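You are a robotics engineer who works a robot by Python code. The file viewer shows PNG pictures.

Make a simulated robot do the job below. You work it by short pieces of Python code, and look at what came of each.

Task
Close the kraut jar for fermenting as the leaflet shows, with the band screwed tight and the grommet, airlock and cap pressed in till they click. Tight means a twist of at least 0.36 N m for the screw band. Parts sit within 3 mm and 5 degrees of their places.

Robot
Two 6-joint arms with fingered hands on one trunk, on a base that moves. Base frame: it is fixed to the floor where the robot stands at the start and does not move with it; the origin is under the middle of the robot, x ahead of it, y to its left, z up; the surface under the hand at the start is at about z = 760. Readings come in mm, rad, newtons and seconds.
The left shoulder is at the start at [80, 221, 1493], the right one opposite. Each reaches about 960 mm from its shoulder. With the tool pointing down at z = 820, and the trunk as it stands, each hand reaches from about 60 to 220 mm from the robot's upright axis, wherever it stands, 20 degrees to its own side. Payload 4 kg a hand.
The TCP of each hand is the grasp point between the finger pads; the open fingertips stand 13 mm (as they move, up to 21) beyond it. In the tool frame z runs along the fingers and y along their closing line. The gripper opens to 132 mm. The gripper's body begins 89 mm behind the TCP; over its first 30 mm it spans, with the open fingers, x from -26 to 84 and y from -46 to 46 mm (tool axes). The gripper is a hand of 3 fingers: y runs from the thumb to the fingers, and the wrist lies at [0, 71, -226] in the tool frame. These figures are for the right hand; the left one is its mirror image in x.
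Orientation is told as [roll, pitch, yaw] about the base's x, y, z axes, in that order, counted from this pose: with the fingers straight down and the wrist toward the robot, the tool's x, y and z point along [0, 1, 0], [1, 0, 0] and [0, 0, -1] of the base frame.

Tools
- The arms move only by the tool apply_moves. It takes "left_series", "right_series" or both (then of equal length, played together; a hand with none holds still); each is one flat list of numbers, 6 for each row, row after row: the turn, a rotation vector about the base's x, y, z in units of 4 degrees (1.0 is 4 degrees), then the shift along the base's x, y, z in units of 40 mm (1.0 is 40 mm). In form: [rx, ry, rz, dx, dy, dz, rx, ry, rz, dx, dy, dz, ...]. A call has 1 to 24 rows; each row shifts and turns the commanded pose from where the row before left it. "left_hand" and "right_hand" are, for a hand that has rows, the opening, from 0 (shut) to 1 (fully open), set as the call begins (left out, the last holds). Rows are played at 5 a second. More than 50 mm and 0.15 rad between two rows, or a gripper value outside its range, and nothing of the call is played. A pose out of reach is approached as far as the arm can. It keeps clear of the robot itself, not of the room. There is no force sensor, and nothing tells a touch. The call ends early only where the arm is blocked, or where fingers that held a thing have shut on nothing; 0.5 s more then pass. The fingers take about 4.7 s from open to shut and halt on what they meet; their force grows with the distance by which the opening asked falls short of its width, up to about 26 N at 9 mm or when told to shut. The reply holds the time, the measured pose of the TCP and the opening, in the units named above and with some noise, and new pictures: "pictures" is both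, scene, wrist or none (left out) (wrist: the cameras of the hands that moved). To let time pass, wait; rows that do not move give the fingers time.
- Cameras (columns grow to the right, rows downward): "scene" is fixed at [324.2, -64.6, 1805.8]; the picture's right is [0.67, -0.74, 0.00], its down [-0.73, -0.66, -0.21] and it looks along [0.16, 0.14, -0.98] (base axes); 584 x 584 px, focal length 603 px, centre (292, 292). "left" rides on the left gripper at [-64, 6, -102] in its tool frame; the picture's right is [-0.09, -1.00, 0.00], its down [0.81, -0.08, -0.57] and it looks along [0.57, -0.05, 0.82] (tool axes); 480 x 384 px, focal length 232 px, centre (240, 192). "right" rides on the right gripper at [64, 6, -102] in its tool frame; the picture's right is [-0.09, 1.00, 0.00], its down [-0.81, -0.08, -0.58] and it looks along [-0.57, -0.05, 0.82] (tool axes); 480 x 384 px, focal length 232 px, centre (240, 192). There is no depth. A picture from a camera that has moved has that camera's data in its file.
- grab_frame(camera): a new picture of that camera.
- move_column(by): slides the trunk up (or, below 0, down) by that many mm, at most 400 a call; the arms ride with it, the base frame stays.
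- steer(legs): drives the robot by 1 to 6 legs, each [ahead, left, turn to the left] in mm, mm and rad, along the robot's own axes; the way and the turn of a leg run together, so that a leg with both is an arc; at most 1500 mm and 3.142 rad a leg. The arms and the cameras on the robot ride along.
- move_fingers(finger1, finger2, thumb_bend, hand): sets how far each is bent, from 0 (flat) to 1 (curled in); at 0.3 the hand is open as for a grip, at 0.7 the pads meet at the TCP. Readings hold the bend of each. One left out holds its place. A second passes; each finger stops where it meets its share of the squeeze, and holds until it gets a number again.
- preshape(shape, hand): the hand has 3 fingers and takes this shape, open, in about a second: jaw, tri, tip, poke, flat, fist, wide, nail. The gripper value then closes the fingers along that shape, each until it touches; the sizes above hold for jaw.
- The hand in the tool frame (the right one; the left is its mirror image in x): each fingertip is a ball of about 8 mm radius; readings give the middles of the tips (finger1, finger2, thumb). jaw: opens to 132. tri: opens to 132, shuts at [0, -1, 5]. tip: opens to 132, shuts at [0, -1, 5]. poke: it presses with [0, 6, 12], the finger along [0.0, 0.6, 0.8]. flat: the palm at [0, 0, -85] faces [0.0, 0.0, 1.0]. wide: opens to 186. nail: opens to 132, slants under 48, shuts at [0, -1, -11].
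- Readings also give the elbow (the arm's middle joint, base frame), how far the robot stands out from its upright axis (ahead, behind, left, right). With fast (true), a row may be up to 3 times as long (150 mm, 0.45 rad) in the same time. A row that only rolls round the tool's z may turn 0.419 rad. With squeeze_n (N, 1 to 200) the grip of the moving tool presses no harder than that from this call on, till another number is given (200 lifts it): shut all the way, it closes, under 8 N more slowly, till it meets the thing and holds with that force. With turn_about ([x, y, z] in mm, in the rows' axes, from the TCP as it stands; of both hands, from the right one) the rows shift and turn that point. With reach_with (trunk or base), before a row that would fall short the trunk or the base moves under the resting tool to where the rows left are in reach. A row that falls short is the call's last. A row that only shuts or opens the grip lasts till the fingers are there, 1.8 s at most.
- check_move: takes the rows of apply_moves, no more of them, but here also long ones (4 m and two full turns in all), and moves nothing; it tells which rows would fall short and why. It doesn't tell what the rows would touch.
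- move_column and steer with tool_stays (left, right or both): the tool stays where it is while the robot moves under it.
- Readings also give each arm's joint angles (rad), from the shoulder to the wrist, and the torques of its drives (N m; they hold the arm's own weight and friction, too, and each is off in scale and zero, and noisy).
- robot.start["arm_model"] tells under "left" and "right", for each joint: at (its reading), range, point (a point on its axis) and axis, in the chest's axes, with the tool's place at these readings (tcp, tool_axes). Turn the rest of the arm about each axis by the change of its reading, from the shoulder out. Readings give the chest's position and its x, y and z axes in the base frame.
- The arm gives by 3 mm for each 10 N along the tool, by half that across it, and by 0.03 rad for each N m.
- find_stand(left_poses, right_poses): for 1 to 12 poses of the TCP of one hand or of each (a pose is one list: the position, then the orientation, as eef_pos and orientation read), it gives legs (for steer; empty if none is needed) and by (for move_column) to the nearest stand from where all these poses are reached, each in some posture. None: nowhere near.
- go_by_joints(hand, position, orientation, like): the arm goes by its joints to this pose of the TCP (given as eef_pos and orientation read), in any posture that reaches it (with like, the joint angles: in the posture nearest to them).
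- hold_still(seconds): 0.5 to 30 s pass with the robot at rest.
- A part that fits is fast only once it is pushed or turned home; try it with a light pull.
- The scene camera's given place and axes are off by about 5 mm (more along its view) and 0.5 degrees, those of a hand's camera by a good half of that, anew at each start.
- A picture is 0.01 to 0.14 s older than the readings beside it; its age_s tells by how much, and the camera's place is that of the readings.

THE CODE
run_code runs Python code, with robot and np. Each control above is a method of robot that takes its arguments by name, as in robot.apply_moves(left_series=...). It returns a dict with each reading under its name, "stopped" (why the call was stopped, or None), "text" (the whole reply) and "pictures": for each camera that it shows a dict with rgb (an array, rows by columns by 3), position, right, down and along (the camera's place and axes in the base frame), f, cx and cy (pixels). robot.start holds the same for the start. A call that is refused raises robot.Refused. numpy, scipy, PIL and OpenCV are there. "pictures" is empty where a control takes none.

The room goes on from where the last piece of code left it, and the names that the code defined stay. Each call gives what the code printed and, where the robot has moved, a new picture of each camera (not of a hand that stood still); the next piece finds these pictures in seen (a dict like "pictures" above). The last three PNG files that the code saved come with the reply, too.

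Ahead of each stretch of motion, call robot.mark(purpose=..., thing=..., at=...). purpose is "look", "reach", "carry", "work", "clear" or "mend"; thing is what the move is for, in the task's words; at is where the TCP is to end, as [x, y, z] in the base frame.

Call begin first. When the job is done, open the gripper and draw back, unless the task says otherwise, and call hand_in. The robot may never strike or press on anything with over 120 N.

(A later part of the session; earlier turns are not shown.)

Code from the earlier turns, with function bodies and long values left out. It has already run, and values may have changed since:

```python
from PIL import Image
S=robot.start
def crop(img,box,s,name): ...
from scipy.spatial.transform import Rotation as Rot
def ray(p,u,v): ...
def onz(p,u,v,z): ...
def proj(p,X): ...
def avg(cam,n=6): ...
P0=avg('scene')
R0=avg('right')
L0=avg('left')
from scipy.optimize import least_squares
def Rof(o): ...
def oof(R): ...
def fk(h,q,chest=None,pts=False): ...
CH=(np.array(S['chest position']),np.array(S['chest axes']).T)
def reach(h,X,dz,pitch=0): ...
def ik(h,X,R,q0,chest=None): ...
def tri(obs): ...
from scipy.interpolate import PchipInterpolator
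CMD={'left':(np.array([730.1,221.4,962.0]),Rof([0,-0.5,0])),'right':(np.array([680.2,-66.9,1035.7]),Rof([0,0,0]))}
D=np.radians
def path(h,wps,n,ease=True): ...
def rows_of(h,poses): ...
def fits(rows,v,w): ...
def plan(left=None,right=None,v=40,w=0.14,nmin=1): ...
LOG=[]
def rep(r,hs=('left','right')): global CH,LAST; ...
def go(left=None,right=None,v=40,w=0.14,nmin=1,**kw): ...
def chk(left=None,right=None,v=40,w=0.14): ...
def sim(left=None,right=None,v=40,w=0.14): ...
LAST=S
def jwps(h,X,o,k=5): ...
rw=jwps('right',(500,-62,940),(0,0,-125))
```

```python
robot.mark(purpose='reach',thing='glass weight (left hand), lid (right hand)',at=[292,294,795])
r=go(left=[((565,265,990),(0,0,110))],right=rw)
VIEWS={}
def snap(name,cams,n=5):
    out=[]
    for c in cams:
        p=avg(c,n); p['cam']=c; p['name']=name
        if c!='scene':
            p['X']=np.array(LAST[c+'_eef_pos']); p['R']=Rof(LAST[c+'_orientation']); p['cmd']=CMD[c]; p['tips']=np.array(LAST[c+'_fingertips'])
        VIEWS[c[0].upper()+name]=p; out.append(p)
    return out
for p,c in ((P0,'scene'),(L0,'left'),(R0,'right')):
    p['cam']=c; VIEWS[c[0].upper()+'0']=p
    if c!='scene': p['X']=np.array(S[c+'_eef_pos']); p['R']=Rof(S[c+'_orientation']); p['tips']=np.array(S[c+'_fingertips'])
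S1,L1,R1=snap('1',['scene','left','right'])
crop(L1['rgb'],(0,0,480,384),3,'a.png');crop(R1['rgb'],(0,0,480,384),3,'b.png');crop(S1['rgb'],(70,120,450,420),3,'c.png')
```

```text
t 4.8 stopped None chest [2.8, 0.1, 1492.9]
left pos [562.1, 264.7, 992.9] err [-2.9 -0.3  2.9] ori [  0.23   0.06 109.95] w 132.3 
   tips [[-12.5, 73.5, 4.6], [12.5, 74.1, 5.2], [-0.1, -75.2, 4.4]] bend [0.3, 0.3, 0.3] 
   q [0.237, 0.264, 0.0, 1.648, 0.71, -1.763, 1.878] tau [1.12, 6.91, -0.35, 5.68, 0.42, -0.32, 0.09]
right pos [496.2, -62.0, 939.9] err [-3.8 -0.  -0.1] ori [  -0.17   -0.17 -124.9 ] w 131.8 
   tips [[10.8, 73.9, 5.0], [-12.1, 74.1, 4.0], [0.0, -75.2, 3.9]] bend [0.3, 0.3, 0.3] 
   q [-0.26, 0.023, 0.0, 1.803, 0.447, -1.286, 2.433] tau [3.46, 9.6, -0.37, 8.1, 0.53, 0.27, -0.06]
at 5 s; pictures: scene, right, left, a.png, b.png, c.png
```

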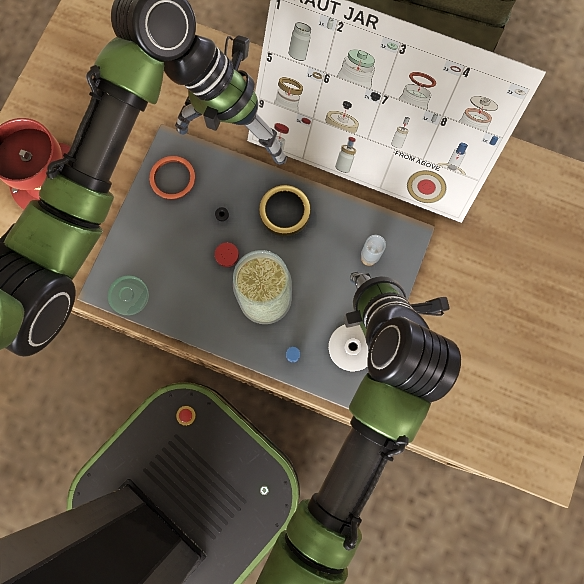

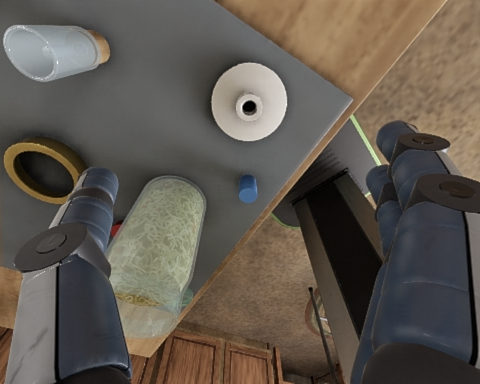

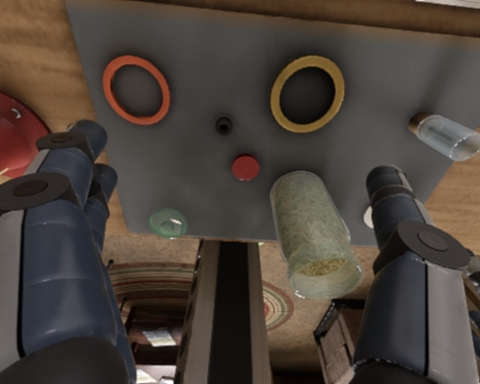

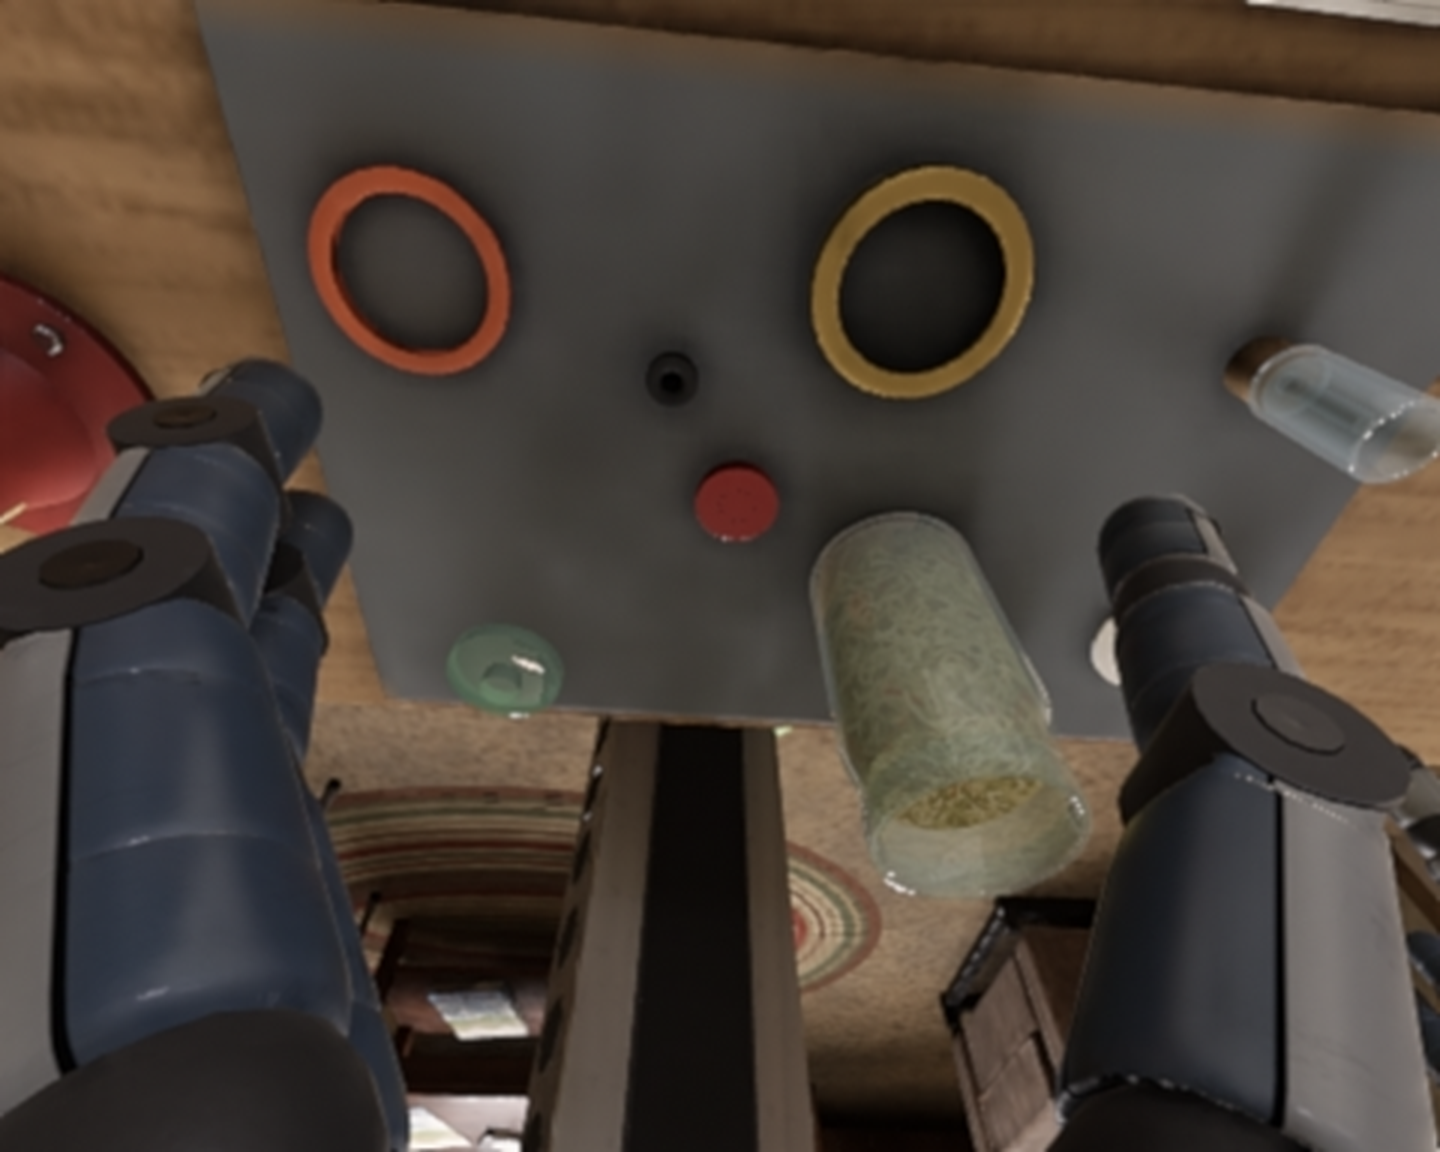

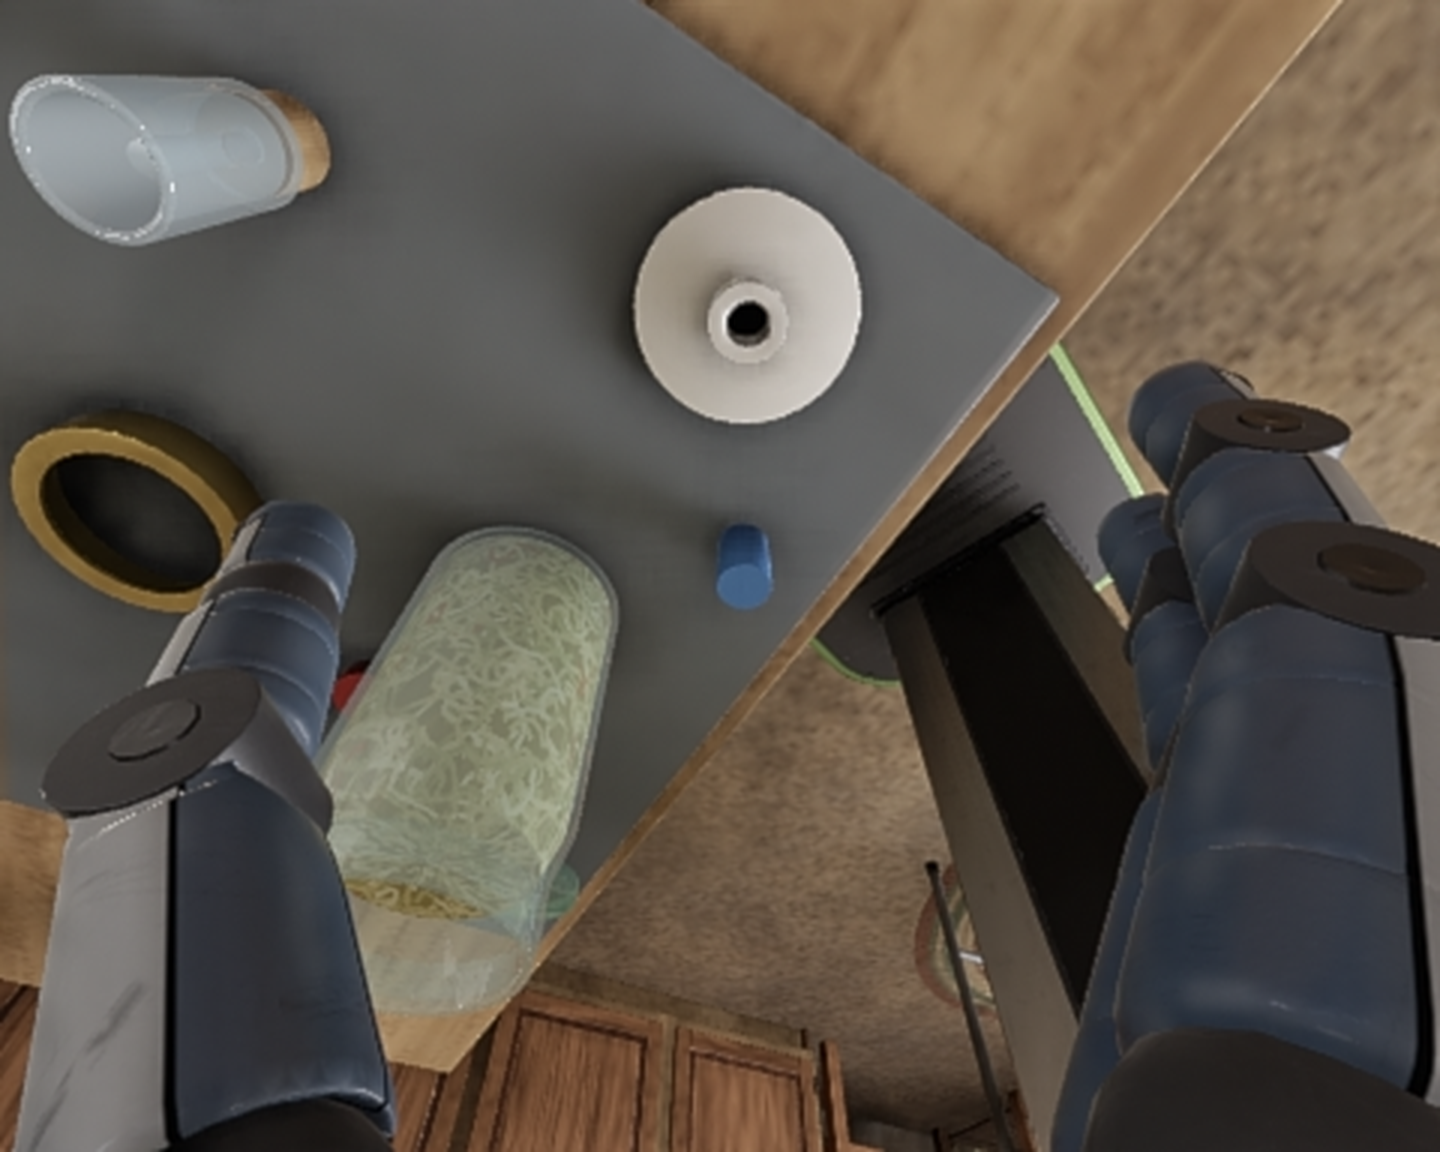

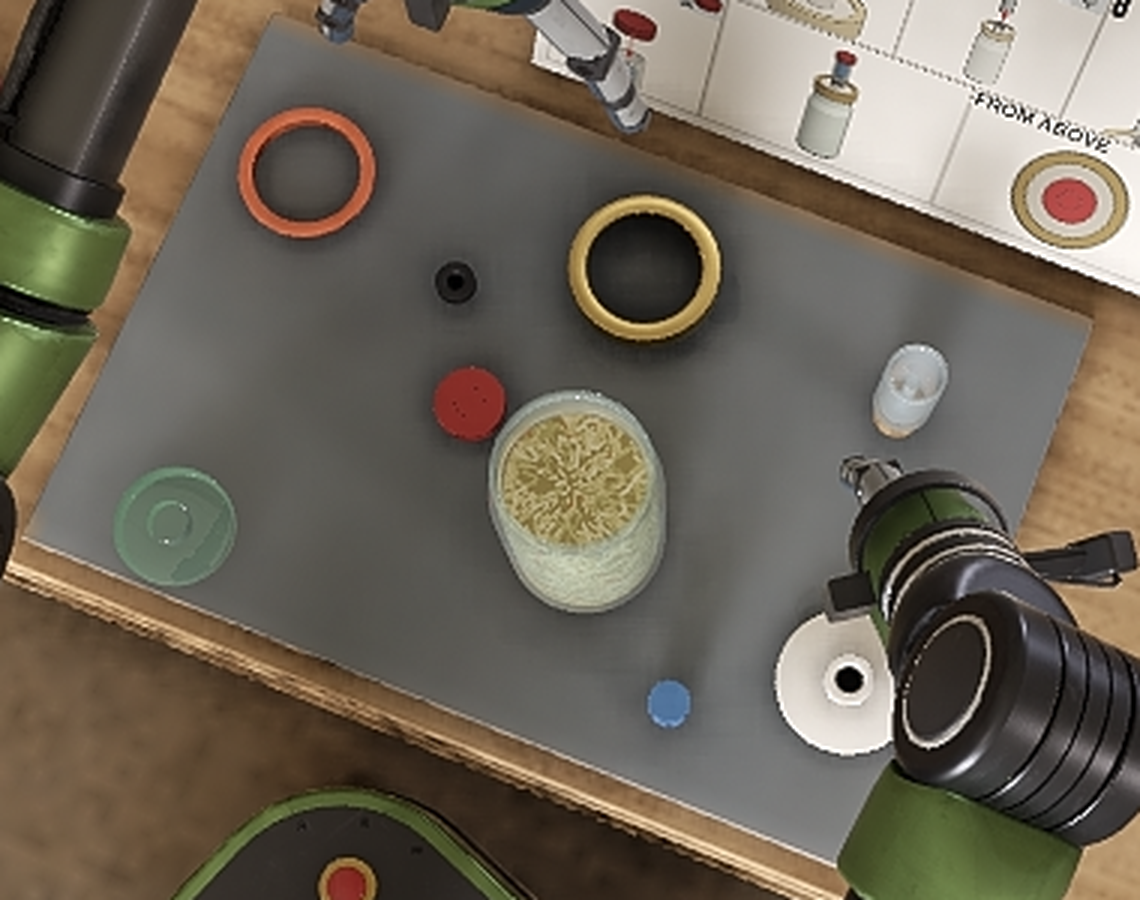

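```python
from scipy.ndimage import map_coordinates, gaussian_filter
from PIL import ImageDraw
CAL={c:np.zeros(6) for c in ('scene','left','right')}
VC={}
def camof(vn,cal=None,vc=None):
    p=VIEWS[vn]; c=(cal or CAL)[p['cam']]+((vc if vc is not None else VC).get(vn,0))
    M=np.array([p['right'],p['down'],p['along']]).T
    M2=M@Rot.from_rotvec(c[3:]/1000).as_matrix()
    q=dict(p); q['position']=p['position']+M@c[:3]; q['right'],q['down'],q['along']=M2.T
    return q
# rough point features first
PT={'cap':[('S1',226.5,254.5),('L1',245.7,168.3)],
    'grom':[('S1',221.8,214),('L1',224,127.3)],
    'band':[('S1',285,209.3),('L1',307.5,96)],
    'gask':[('S1',172.3,177.5),('L1',137.5,92)],
    'lidh':[('S1',353,346.5),('R0',103.6,94.4),('R1',249.3,107.6)],
    'flo':[('S1',293,354.3),('R0',12.7,47),('R1',248.2,195.2)],
    'mc':[('S0',365.3,415.7),('R0',93,152),('R1',353,99.5)],
    'air':[('S1',375.8,244.5),('R1',31,53),('L1',466,145.5)],
    'jar':[('S1',260.8,277),('L1',326,275.5)],
    'mc2':[('S1',78,299.3),('L1',129.5,231.5)]}
for k,o in PT.items(): print(k,tri([(camof(a),u,v) for a,u,v in o]))
names=list(PT); cams=list(CAL)
SIG={'scene':np.array([5,5,8,9,9,9.]),'left':np.array([3,3,4,5,5,5.]),'right':np.array([3,3,4,5,5,5.])}
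def f(x):
    cal={c:x[6*i:6*i+6] for i,c in enumerate(cams)}; res=[cal[c]/SIG[c] for c in cams]
    for j,k in enumerate(names):
        for a,u,v in PT[k]: res.append((proj(camof(a,cal),x[18+3*j:21+3*j])-[u,v])/0.7)
    return np.concatenate(res)
x0=np.r_[np.zeros(18),np.concatenate([tri([(camof(a),u,v) for a,u,v in PT[k]])[0] for k in names])]
s=least_squares(f,x0)
for i,c in enumerate(cams): CAL[c]=s.x[6*i:6*i+6]; print(c,CAL[c])
for j,k in enumerate(names): print(k,s.x[18+3*j:21+3*j])
print(s.fun[18:])
crop(S1['rgb'],(240,0,550,230),4.5,'a.png')
```

```text
cap (array([461.94, 210.78, 782.06]), [3.3, 3.3])
grom (array([509.55, 266.81, 787.44]), [3.1, 3.1])
band (array([591.06, 188.96, 793.1 ]), [3.4, 3.4])
gask (array([501.04, 386.11, 773.79]), [2.8, 2.8])
lidh (array([484.82, -61.93, 784.18]), [4.0, 1.2, 4.6])
flo (array([404.83,   4.69, 800.18]), [3.2, 0.3, 3.4])
mc (array([ 414.09, -154.19,  768.7 ]), [4.2, 1.8, 5.1])
air (array([629.36,  20.05, 852.98]), [4.2, 2.7, 2.8])
jar (array([451.43, 107.8 , 934.95]), [3.7, 3.7])
mc2 (array([228.22, 352.15, 766.21]), [2.9, 2.9])
scene [ 2.35  0.7  -1.   -2.05  1.77  0.91]
left [-1.63  1.78  1.99 -1.2  -0.62  2.31]
right [-1.6   1.38  2.15 -2.07 -2.48 -1.87]
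cap [460.65 208.59 781.29]
grom [508.41 264.55 787.09]
band [590.01 186.14 789.38]
gask [500.68 382.24 777.51]
lidh [485.36 -63.45 790.82]
flo [406.67   2.09 806.02]
mc [ 413.88 -154.91  771.09]
air [627.25  18.87 854.61]
jar [449.86 105.45 934.09]
mc2 [228.56 349.94 767.16]
[-0.09 -0.01  0.08 -0.02 -0.25 -0.03  0.19 -0.05  0.23 -0.08 -0.14  0.07
 -0.09 -0.05  0.07 -0.01  0.08  0.17  0.88  0.46 -0.22  0.88  0.13 -0.05
 -0.11 -0.14  0.16 -0.15 -0.11  0.12 -0.8  -0.12 -0.15 -0.67 -0.38  0.01
  0.01 -0.1   0.08  0.02  0.52 -0.06 -0.37  0.14  0.    0.   -0.    0.  ]
at 5 s; pictures: a.png
```

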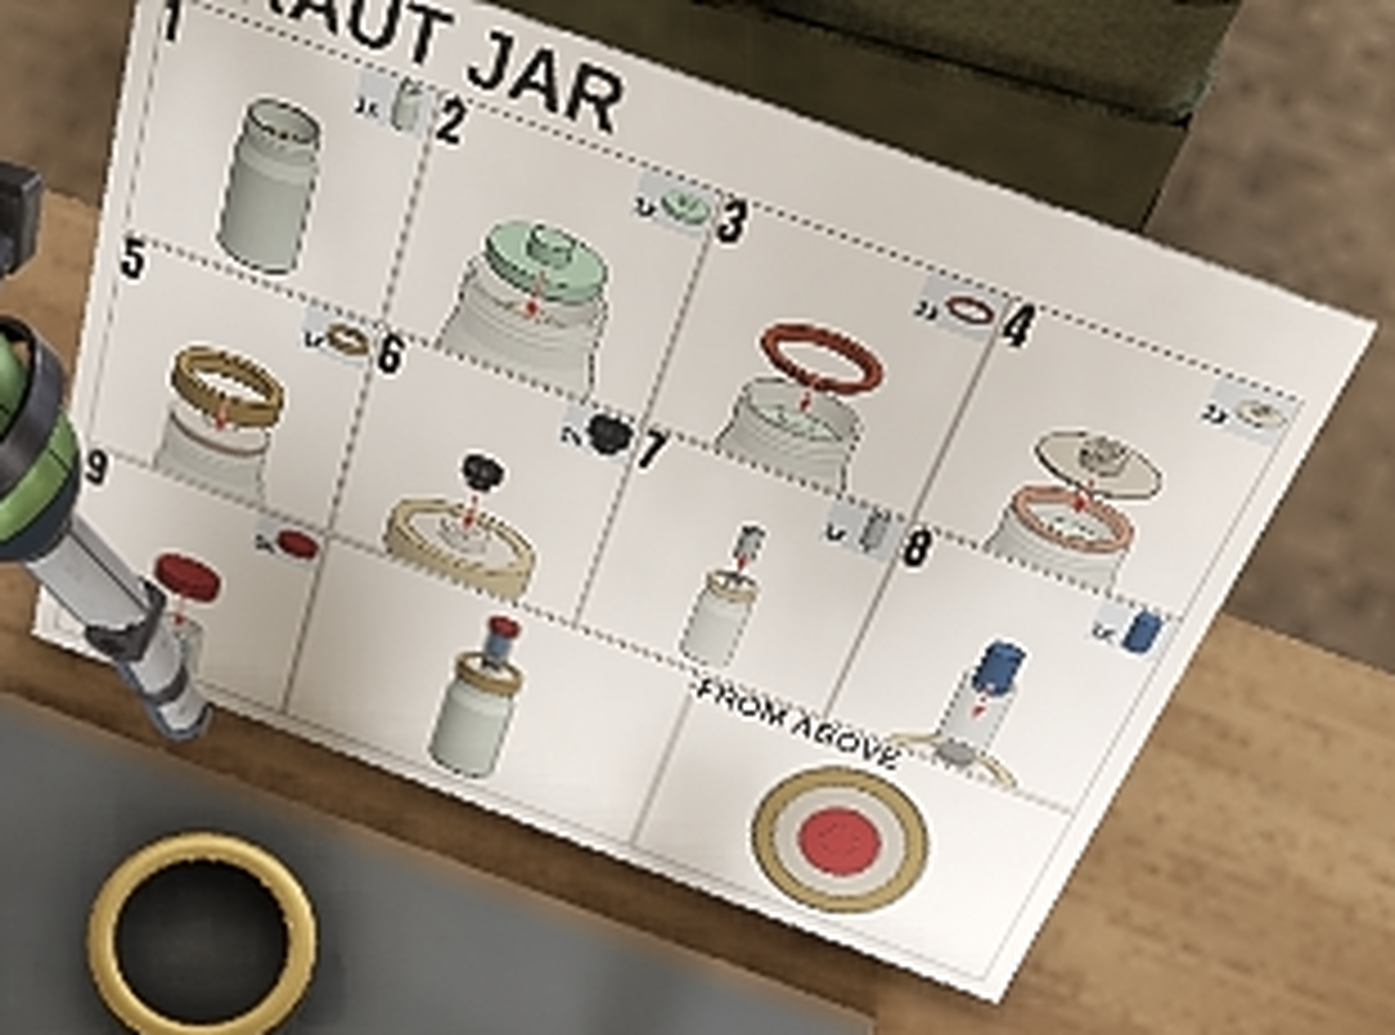

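```python
print(onz(camof('S1'),128.2,295.3,775),onz(camof('L1'),168.5,223.3,775))
r=go(left=[((400,285,925),(0,0,110)),((296,289,850),(0,0,110))],left_hand=0.42,v=35)
S2,L2=snap('2',['scene','left'])
crop(L2['rgb'],(0,0,480,384),3,'a.png')
```

```text
[292.93 286.93 775.  ] [290.52 286.27 775.  ]
t 7.5 stopped None chest [2.2, 0.0, 1492.3]
left pos [294.1, 287.8, 850.1] err [-1.9 -1.2  0.1] ori [  0.23   0.06 109.95] w 55.6 
   tips [[-11.9, 36.1, 4.8], [11.9, 36.1, 4.9], [0.2, -37.4, 4.3]] bend [0.53, 0.53, 0.53] 
   q [0.618, -0.393, 0.0, 1.915, 0.677, -1.707, 1.333] tau [0.26, -4.4, -0.94, 4.56, 0.33, -0.42, 0.03]
at 7 s; pictures: scene, left, a.png
```

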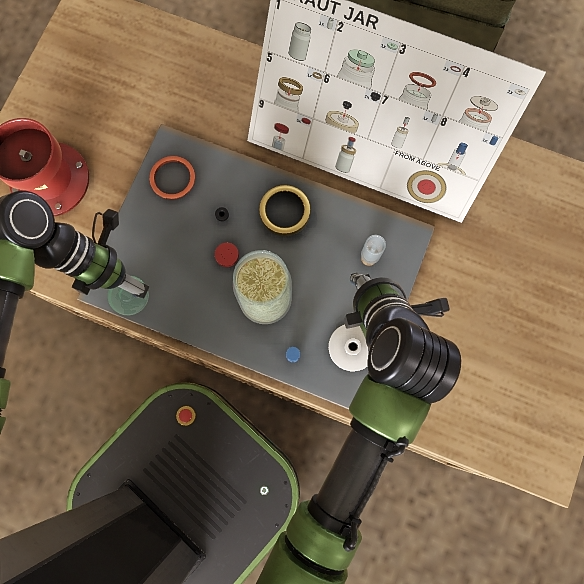

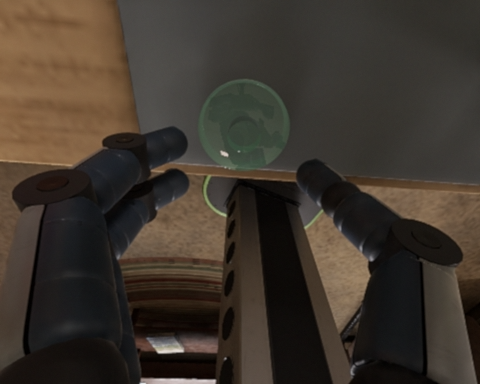

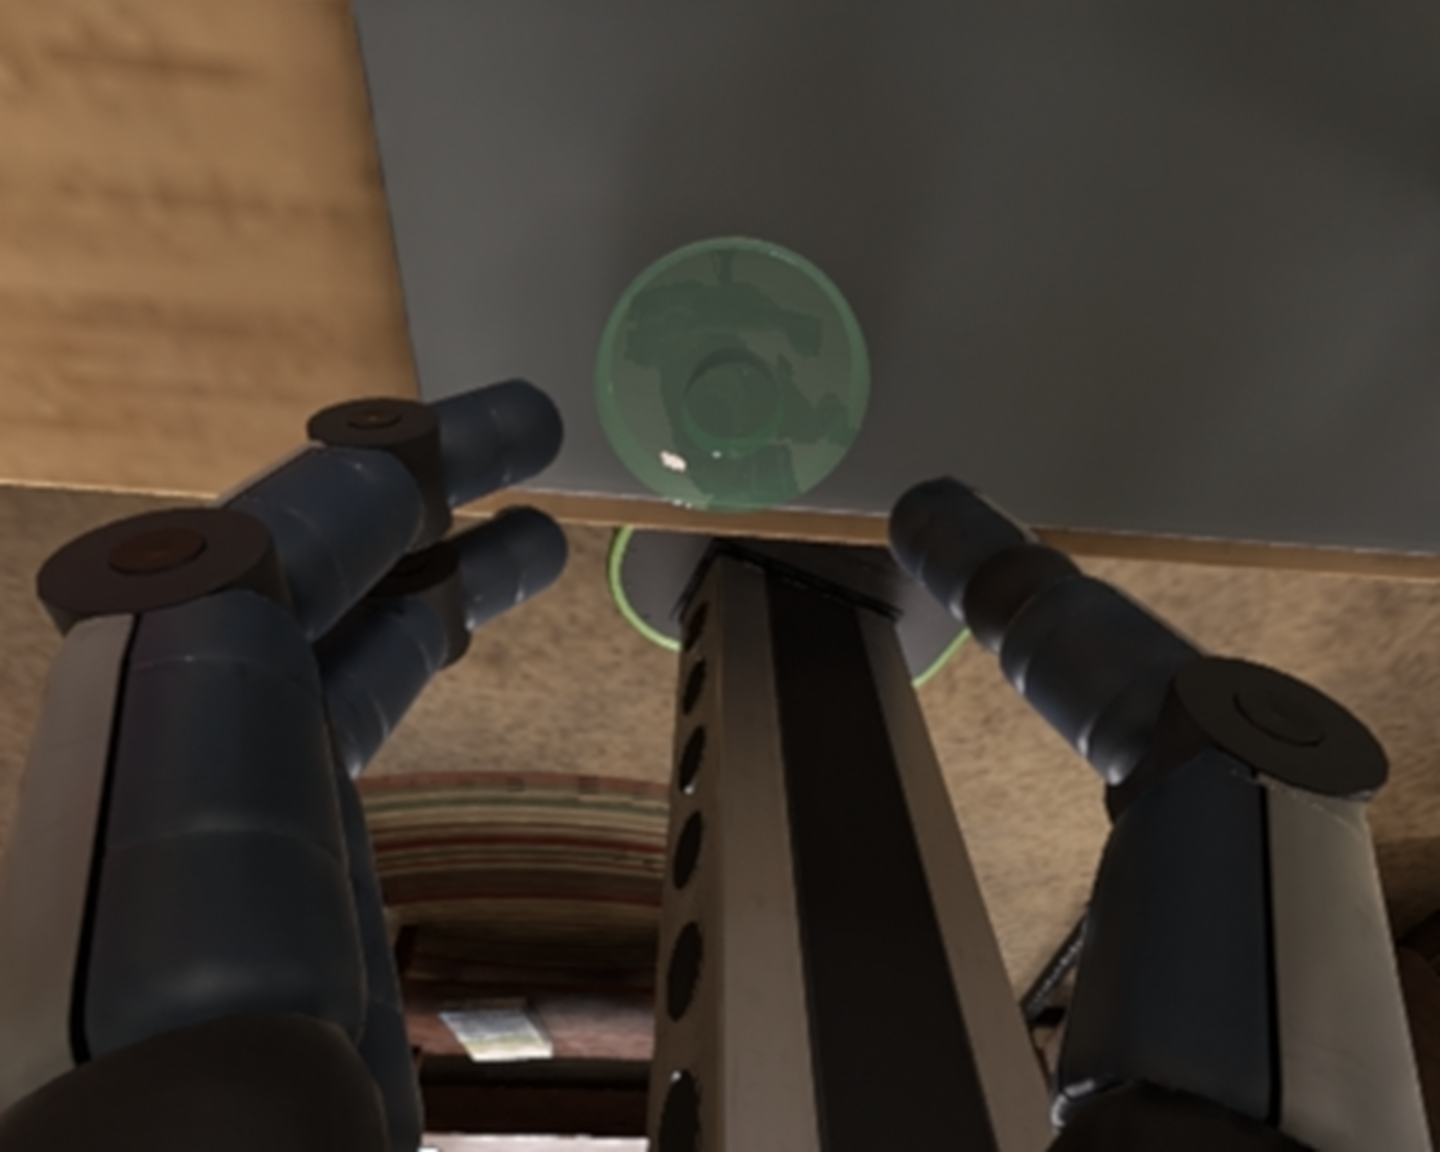

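```python
def circ(c,r,n=120,a0=0,a1=360,R=None):
    a=D(np.linspace(a0,a1,n)); P=np.c_[r*np.cos(a),r*np.sin(a),0*a]
    if R is not None: P=P@R.T
    return np.array(c,float)+P
def ball(p,C,r):
    d=C-p['position']; L=np.linalg.norm(d); d/=L
    e1=np.cross(d,p['down']); e1/=np.linalg.norm(e1); e2=np.cross(d,e1)
    return circ(C-d*r*r/L,r*np.sqrt(1-(r/L)**2),R=np.array([e1,e2,d]).T)
def show(vn,curves=(),box=None,s=None,name='a.png',gain=None,pts=(),grid=False):
    p=camof(vn); img=p['rgb']; H,W=img.shape[:2]
    box=box or (0,0,W,H); box=tuple(int(b) for b in box); s=s or min(1400/(box[2]-box[0]),1150/(box[3]-box[1]))
    im=Image.fromarray(img).crop(box)
    if gain:
        a=np.array(im).astype(float); lo,hi=np.percentile(a,[.3,99.3]); a=np.clip((a-lo)/(hi-lo),0,1)**gain; im=Image.fromarray((a*255).astype(np.uint8))
    im=im.resize((int(im.width*s),int(im.height*s)),Image.BICUBIC); d=ImageDraw.Draw(im)
    cols=['red','cyan','yellow','magenta','lime','white','orange','blue']
    for i,c in enumerate(curves):
        for u,v in (proj(p,c).reshape(-1,2)-box[:2])*s: d.ellipse([u-1,v-1,u+1,v+1],fill=cols[i%8])
    for u,v in (np.array(pts).reshape(-1,2)-box[:2])*s: d.ellipse([u-1.5,v-1.5,u+1.5,v+1.5],fill='white')
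    if grid:
        for u in range((box[0]//10+1)*10,box[2],10): d.line([(u-box[0])*s,0,(u-box[0])*s,8],fill='white'); d.text(((u-box[0])*s+2,8),str(u))
        for v in range((box[1]//10+1)*10,box[3],10): d.line([0,(v-box[1])*s,8,(v-box[1])*s],fill='white'); d.text((10,(v-box[1])*s-4),str(v))
    if name: im.save(name)
    return im
def tool_on_x(vn,u,v,x):
    p=camof(vn); o,d=ray(p,u,v); o=p['R'].T@(o-p['X']); d=p['R'].T@d; return o+d*(x-o[0])/d[0]
p=camof('L2')
print('DIP',tool_on_x('L2',125,139.5,-22),'PIP',tool_on_x('L2',52,183,-24),'thumbIP',tool_on_x('L2',337,195,-6),'thumb MP',tool_on_x('L2',426,239,-12))
for t in p['tips']: print(proj(VIEWS['L2'],p['X']+p['R']@t),proj(p,p['X']+p['R']@t))
show('L2',[ball(p,p['X']+p['R']@t,8) for t in p['tips']],box=(140,60,350,210),gain=.7,grid=True)
p=camof('R1')
show('R1',[ball(p,p['X']+p['R']@t,8) for t in p['tips']],box=(50,90,450,230),gain=.7,name='b.png',grid=True)
show('L1',box=(140,195,200,250),gain=1,name='c.png',grid=True)
```

```text
DIP [-22.    47.73 -17.34] PIP [-24.    52.11 -51.35] thumbIP [ -6.   -39.39 -20.58] thumb MP [-12.   -55.49 -50.27]
[169.72 147.86] [171.86 143.29]
[173.23 187.47] [175.31 184.  ]
[309.09 180.63] [313.41 176.64]
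at 7 s; pictures: a.png, b.png, c.png
```

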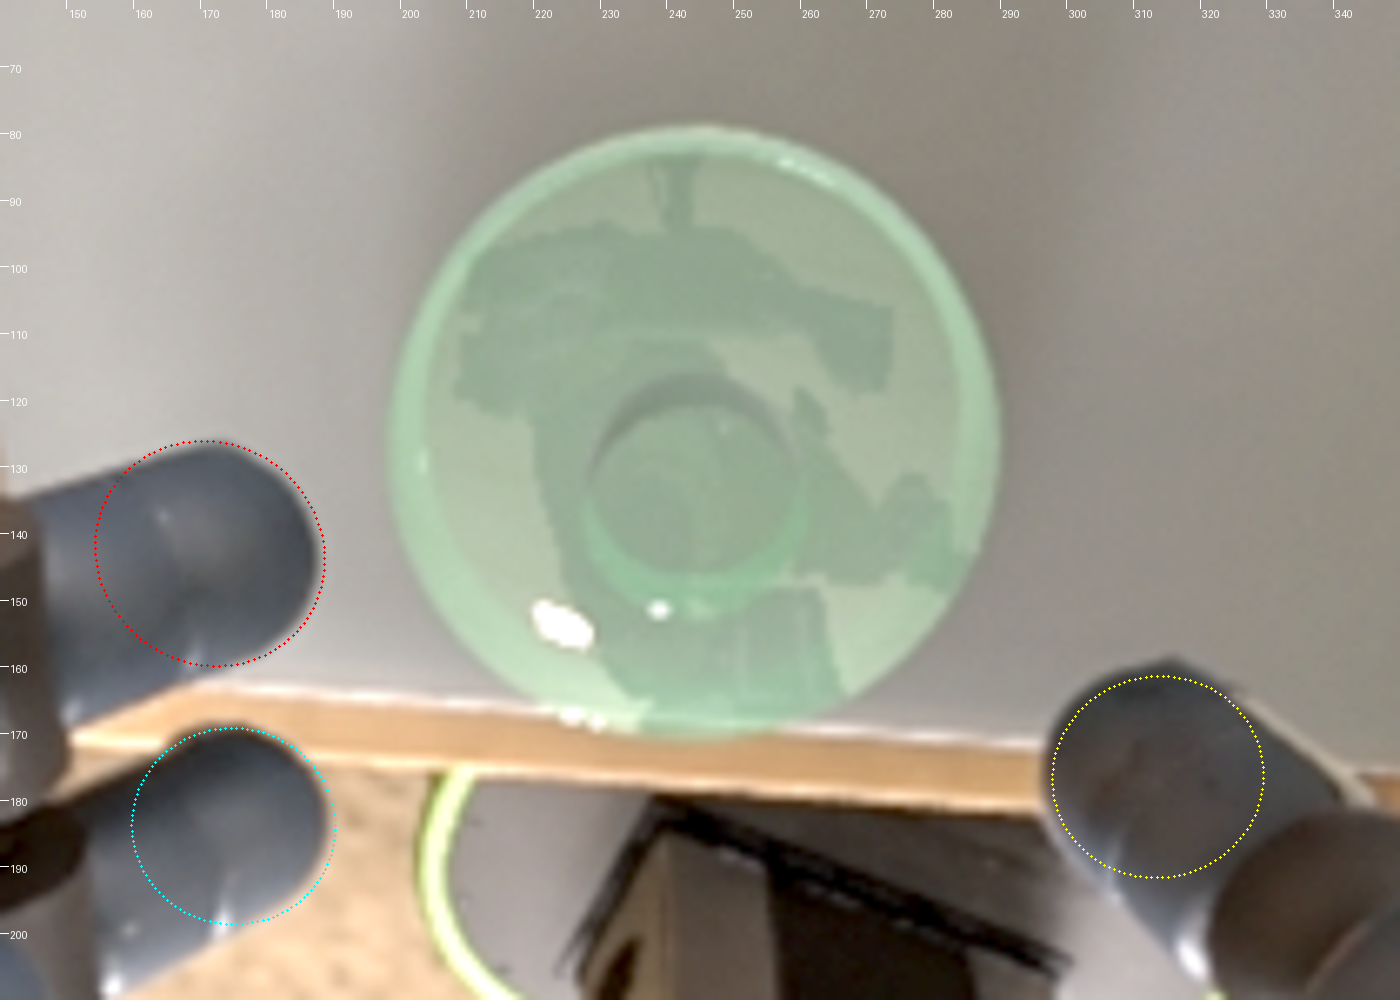

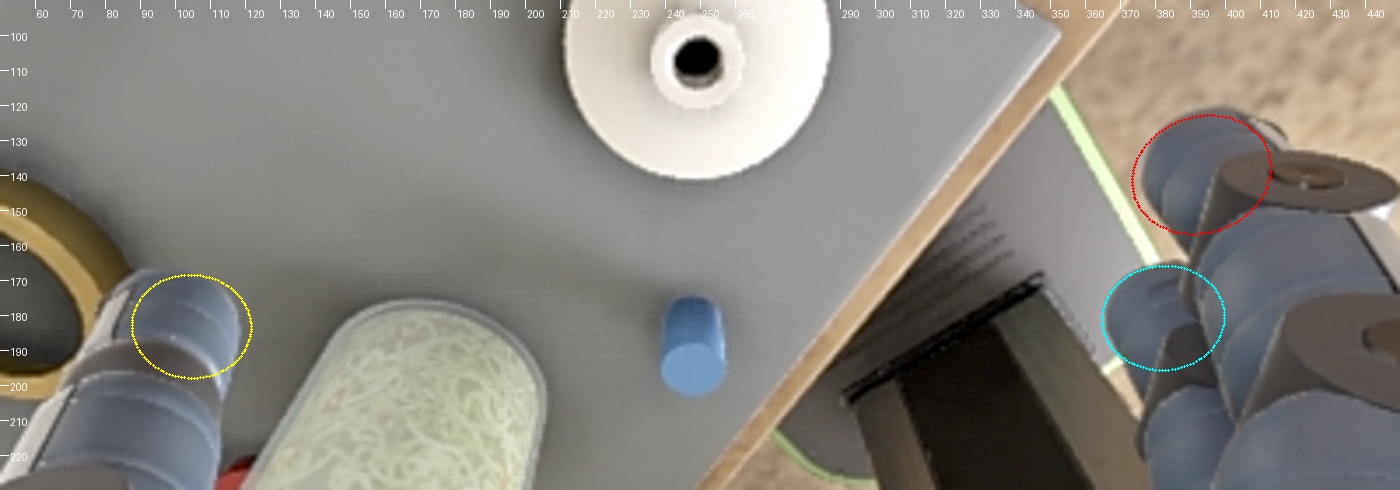

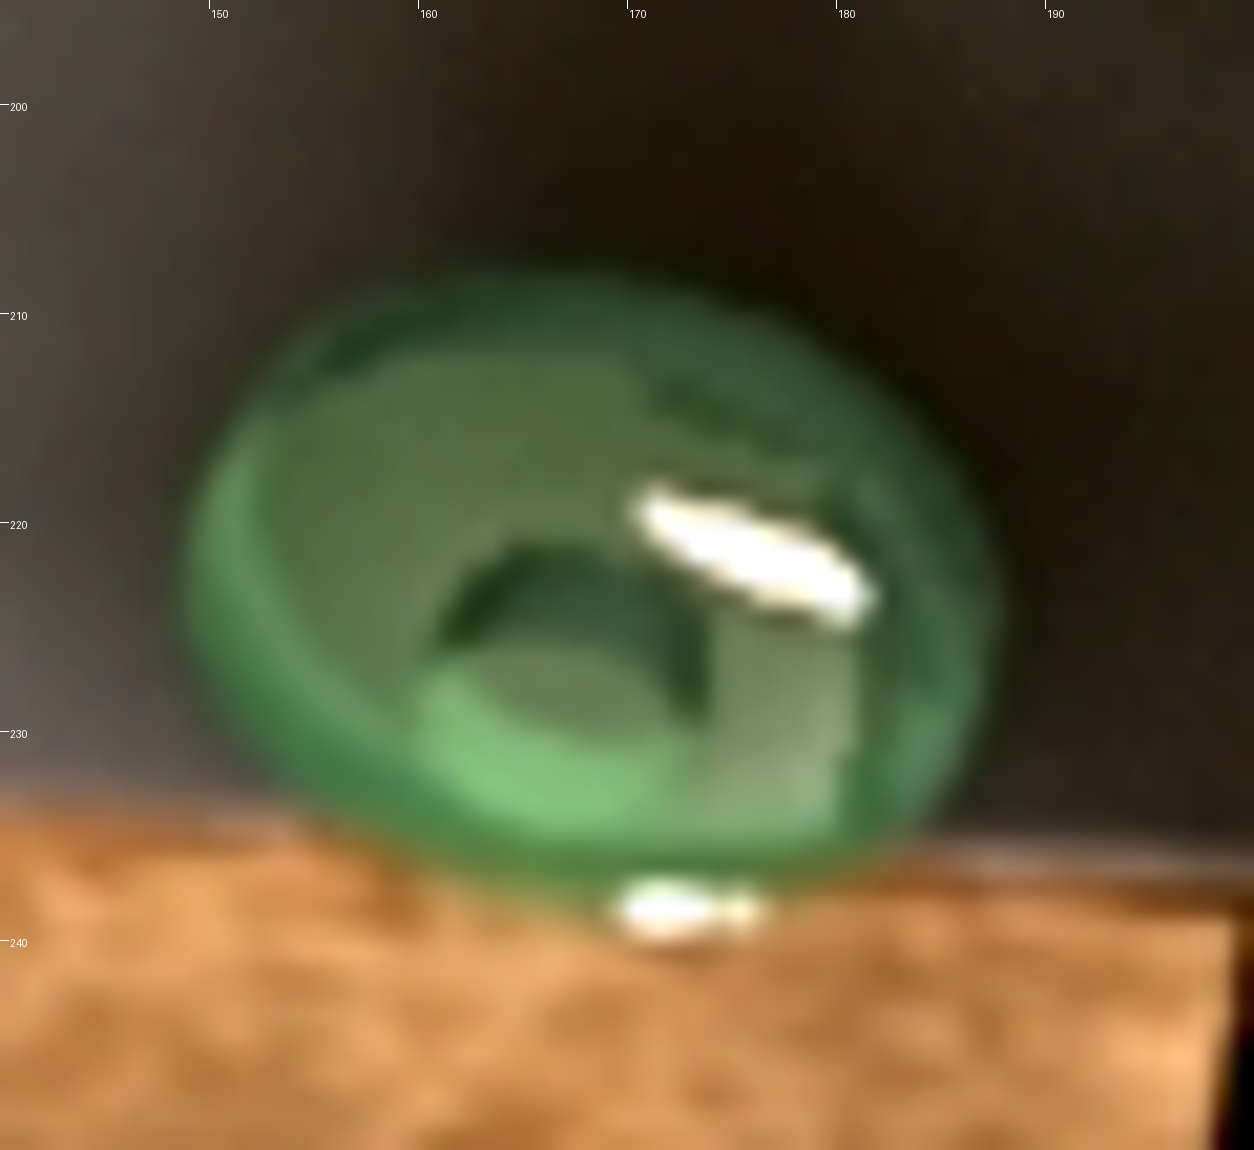

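```python
PAR={}
def obj(o,x,y): PAR[o+'.x']=x; PAR[o+'.y']=y
CIR={}
def cdef(n,o,z,r,zk=None,rk=None):
    zk=zk or n+'.z'; rk=rk or n+'.r'
    if z is not None: PAR[zk]=z
    if r is not None: PAR[rk]=r
    CIR[n]=(o+'.x',o+'.y',zk,rk)
def cget(n,P=None):
    P=P or PAR; k=CIR[n]; return np.array([P[k[0]],P[k[1]],P[k[2]]]),P[k[3]]
def cc(n,m=90): c,r=cget(n); return circ(c,r,m)
obj('cap',460.6,208.6);cdef('capT','cap',781,21);cdef('capB','cap',768,None,'mat','capT.r')
obj('grom',508.4,264.5);cdef('gromT','grom',787,12);cdef('gromH','grom',None,4.5,'gromT.z')
obj('band',590,186);cdef('bandT','band',789,44);cdef('bandI','band',None,34,'bandT.z');cdef('bandB','band',None,None,'mat','bandT.r')
obj('gask',499.5,380);cdef('gaskT','gask',775,40.5);cdef('gaskI','gask',None,32,'gaskT.z');cdef('gaskB','gask',None,None,'mat','gaskT.r');cdef('gaskIB','gask',None,None,'mat','gaskI.r')
obj('lid',485.3,-63.5);cdef('lidT','lid',780,41);cdef('bossT','lid',790,14);cdef('lidH','lid',None,7.5,'bossT.z')
obj('flo',406.7,2.1);cdef('floT','flo',806,12);cdef('floB','flo',None,None,'mat','floT.r')
w=onz(camof('L2'),244,125.5,778);print(w)
obj('wt',w[0],w[1]);cdef('wtT','wt',778,35);cdef('wtB','wt',None,None,'mat','wtT.r');cdef('knobT','wt',790,11);cdef('knobB','wt',None,None,'wtT.z','knobT.r')
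obj('air',627.3,18.9);cdef('airT','air',854,18)
obj('jar',449.9,105.5);cdef('jarT','jar',934,40);cdef('jarB','jar',773,44)
def allc(vn,names=None,**k): return show(vn,[cc(n) for n in (names or CIR)],**k)
allc('L1',box=(90,40,480,310));allc('R1',box=(0,10,310,350),name='b.png');allc('L2',box=(180,65,310,185),name='c.png',gain=.8)
```

```text
[294.83 286.55 778.  ]
at 7 s; pictures: a.png, b.png, c.png
```

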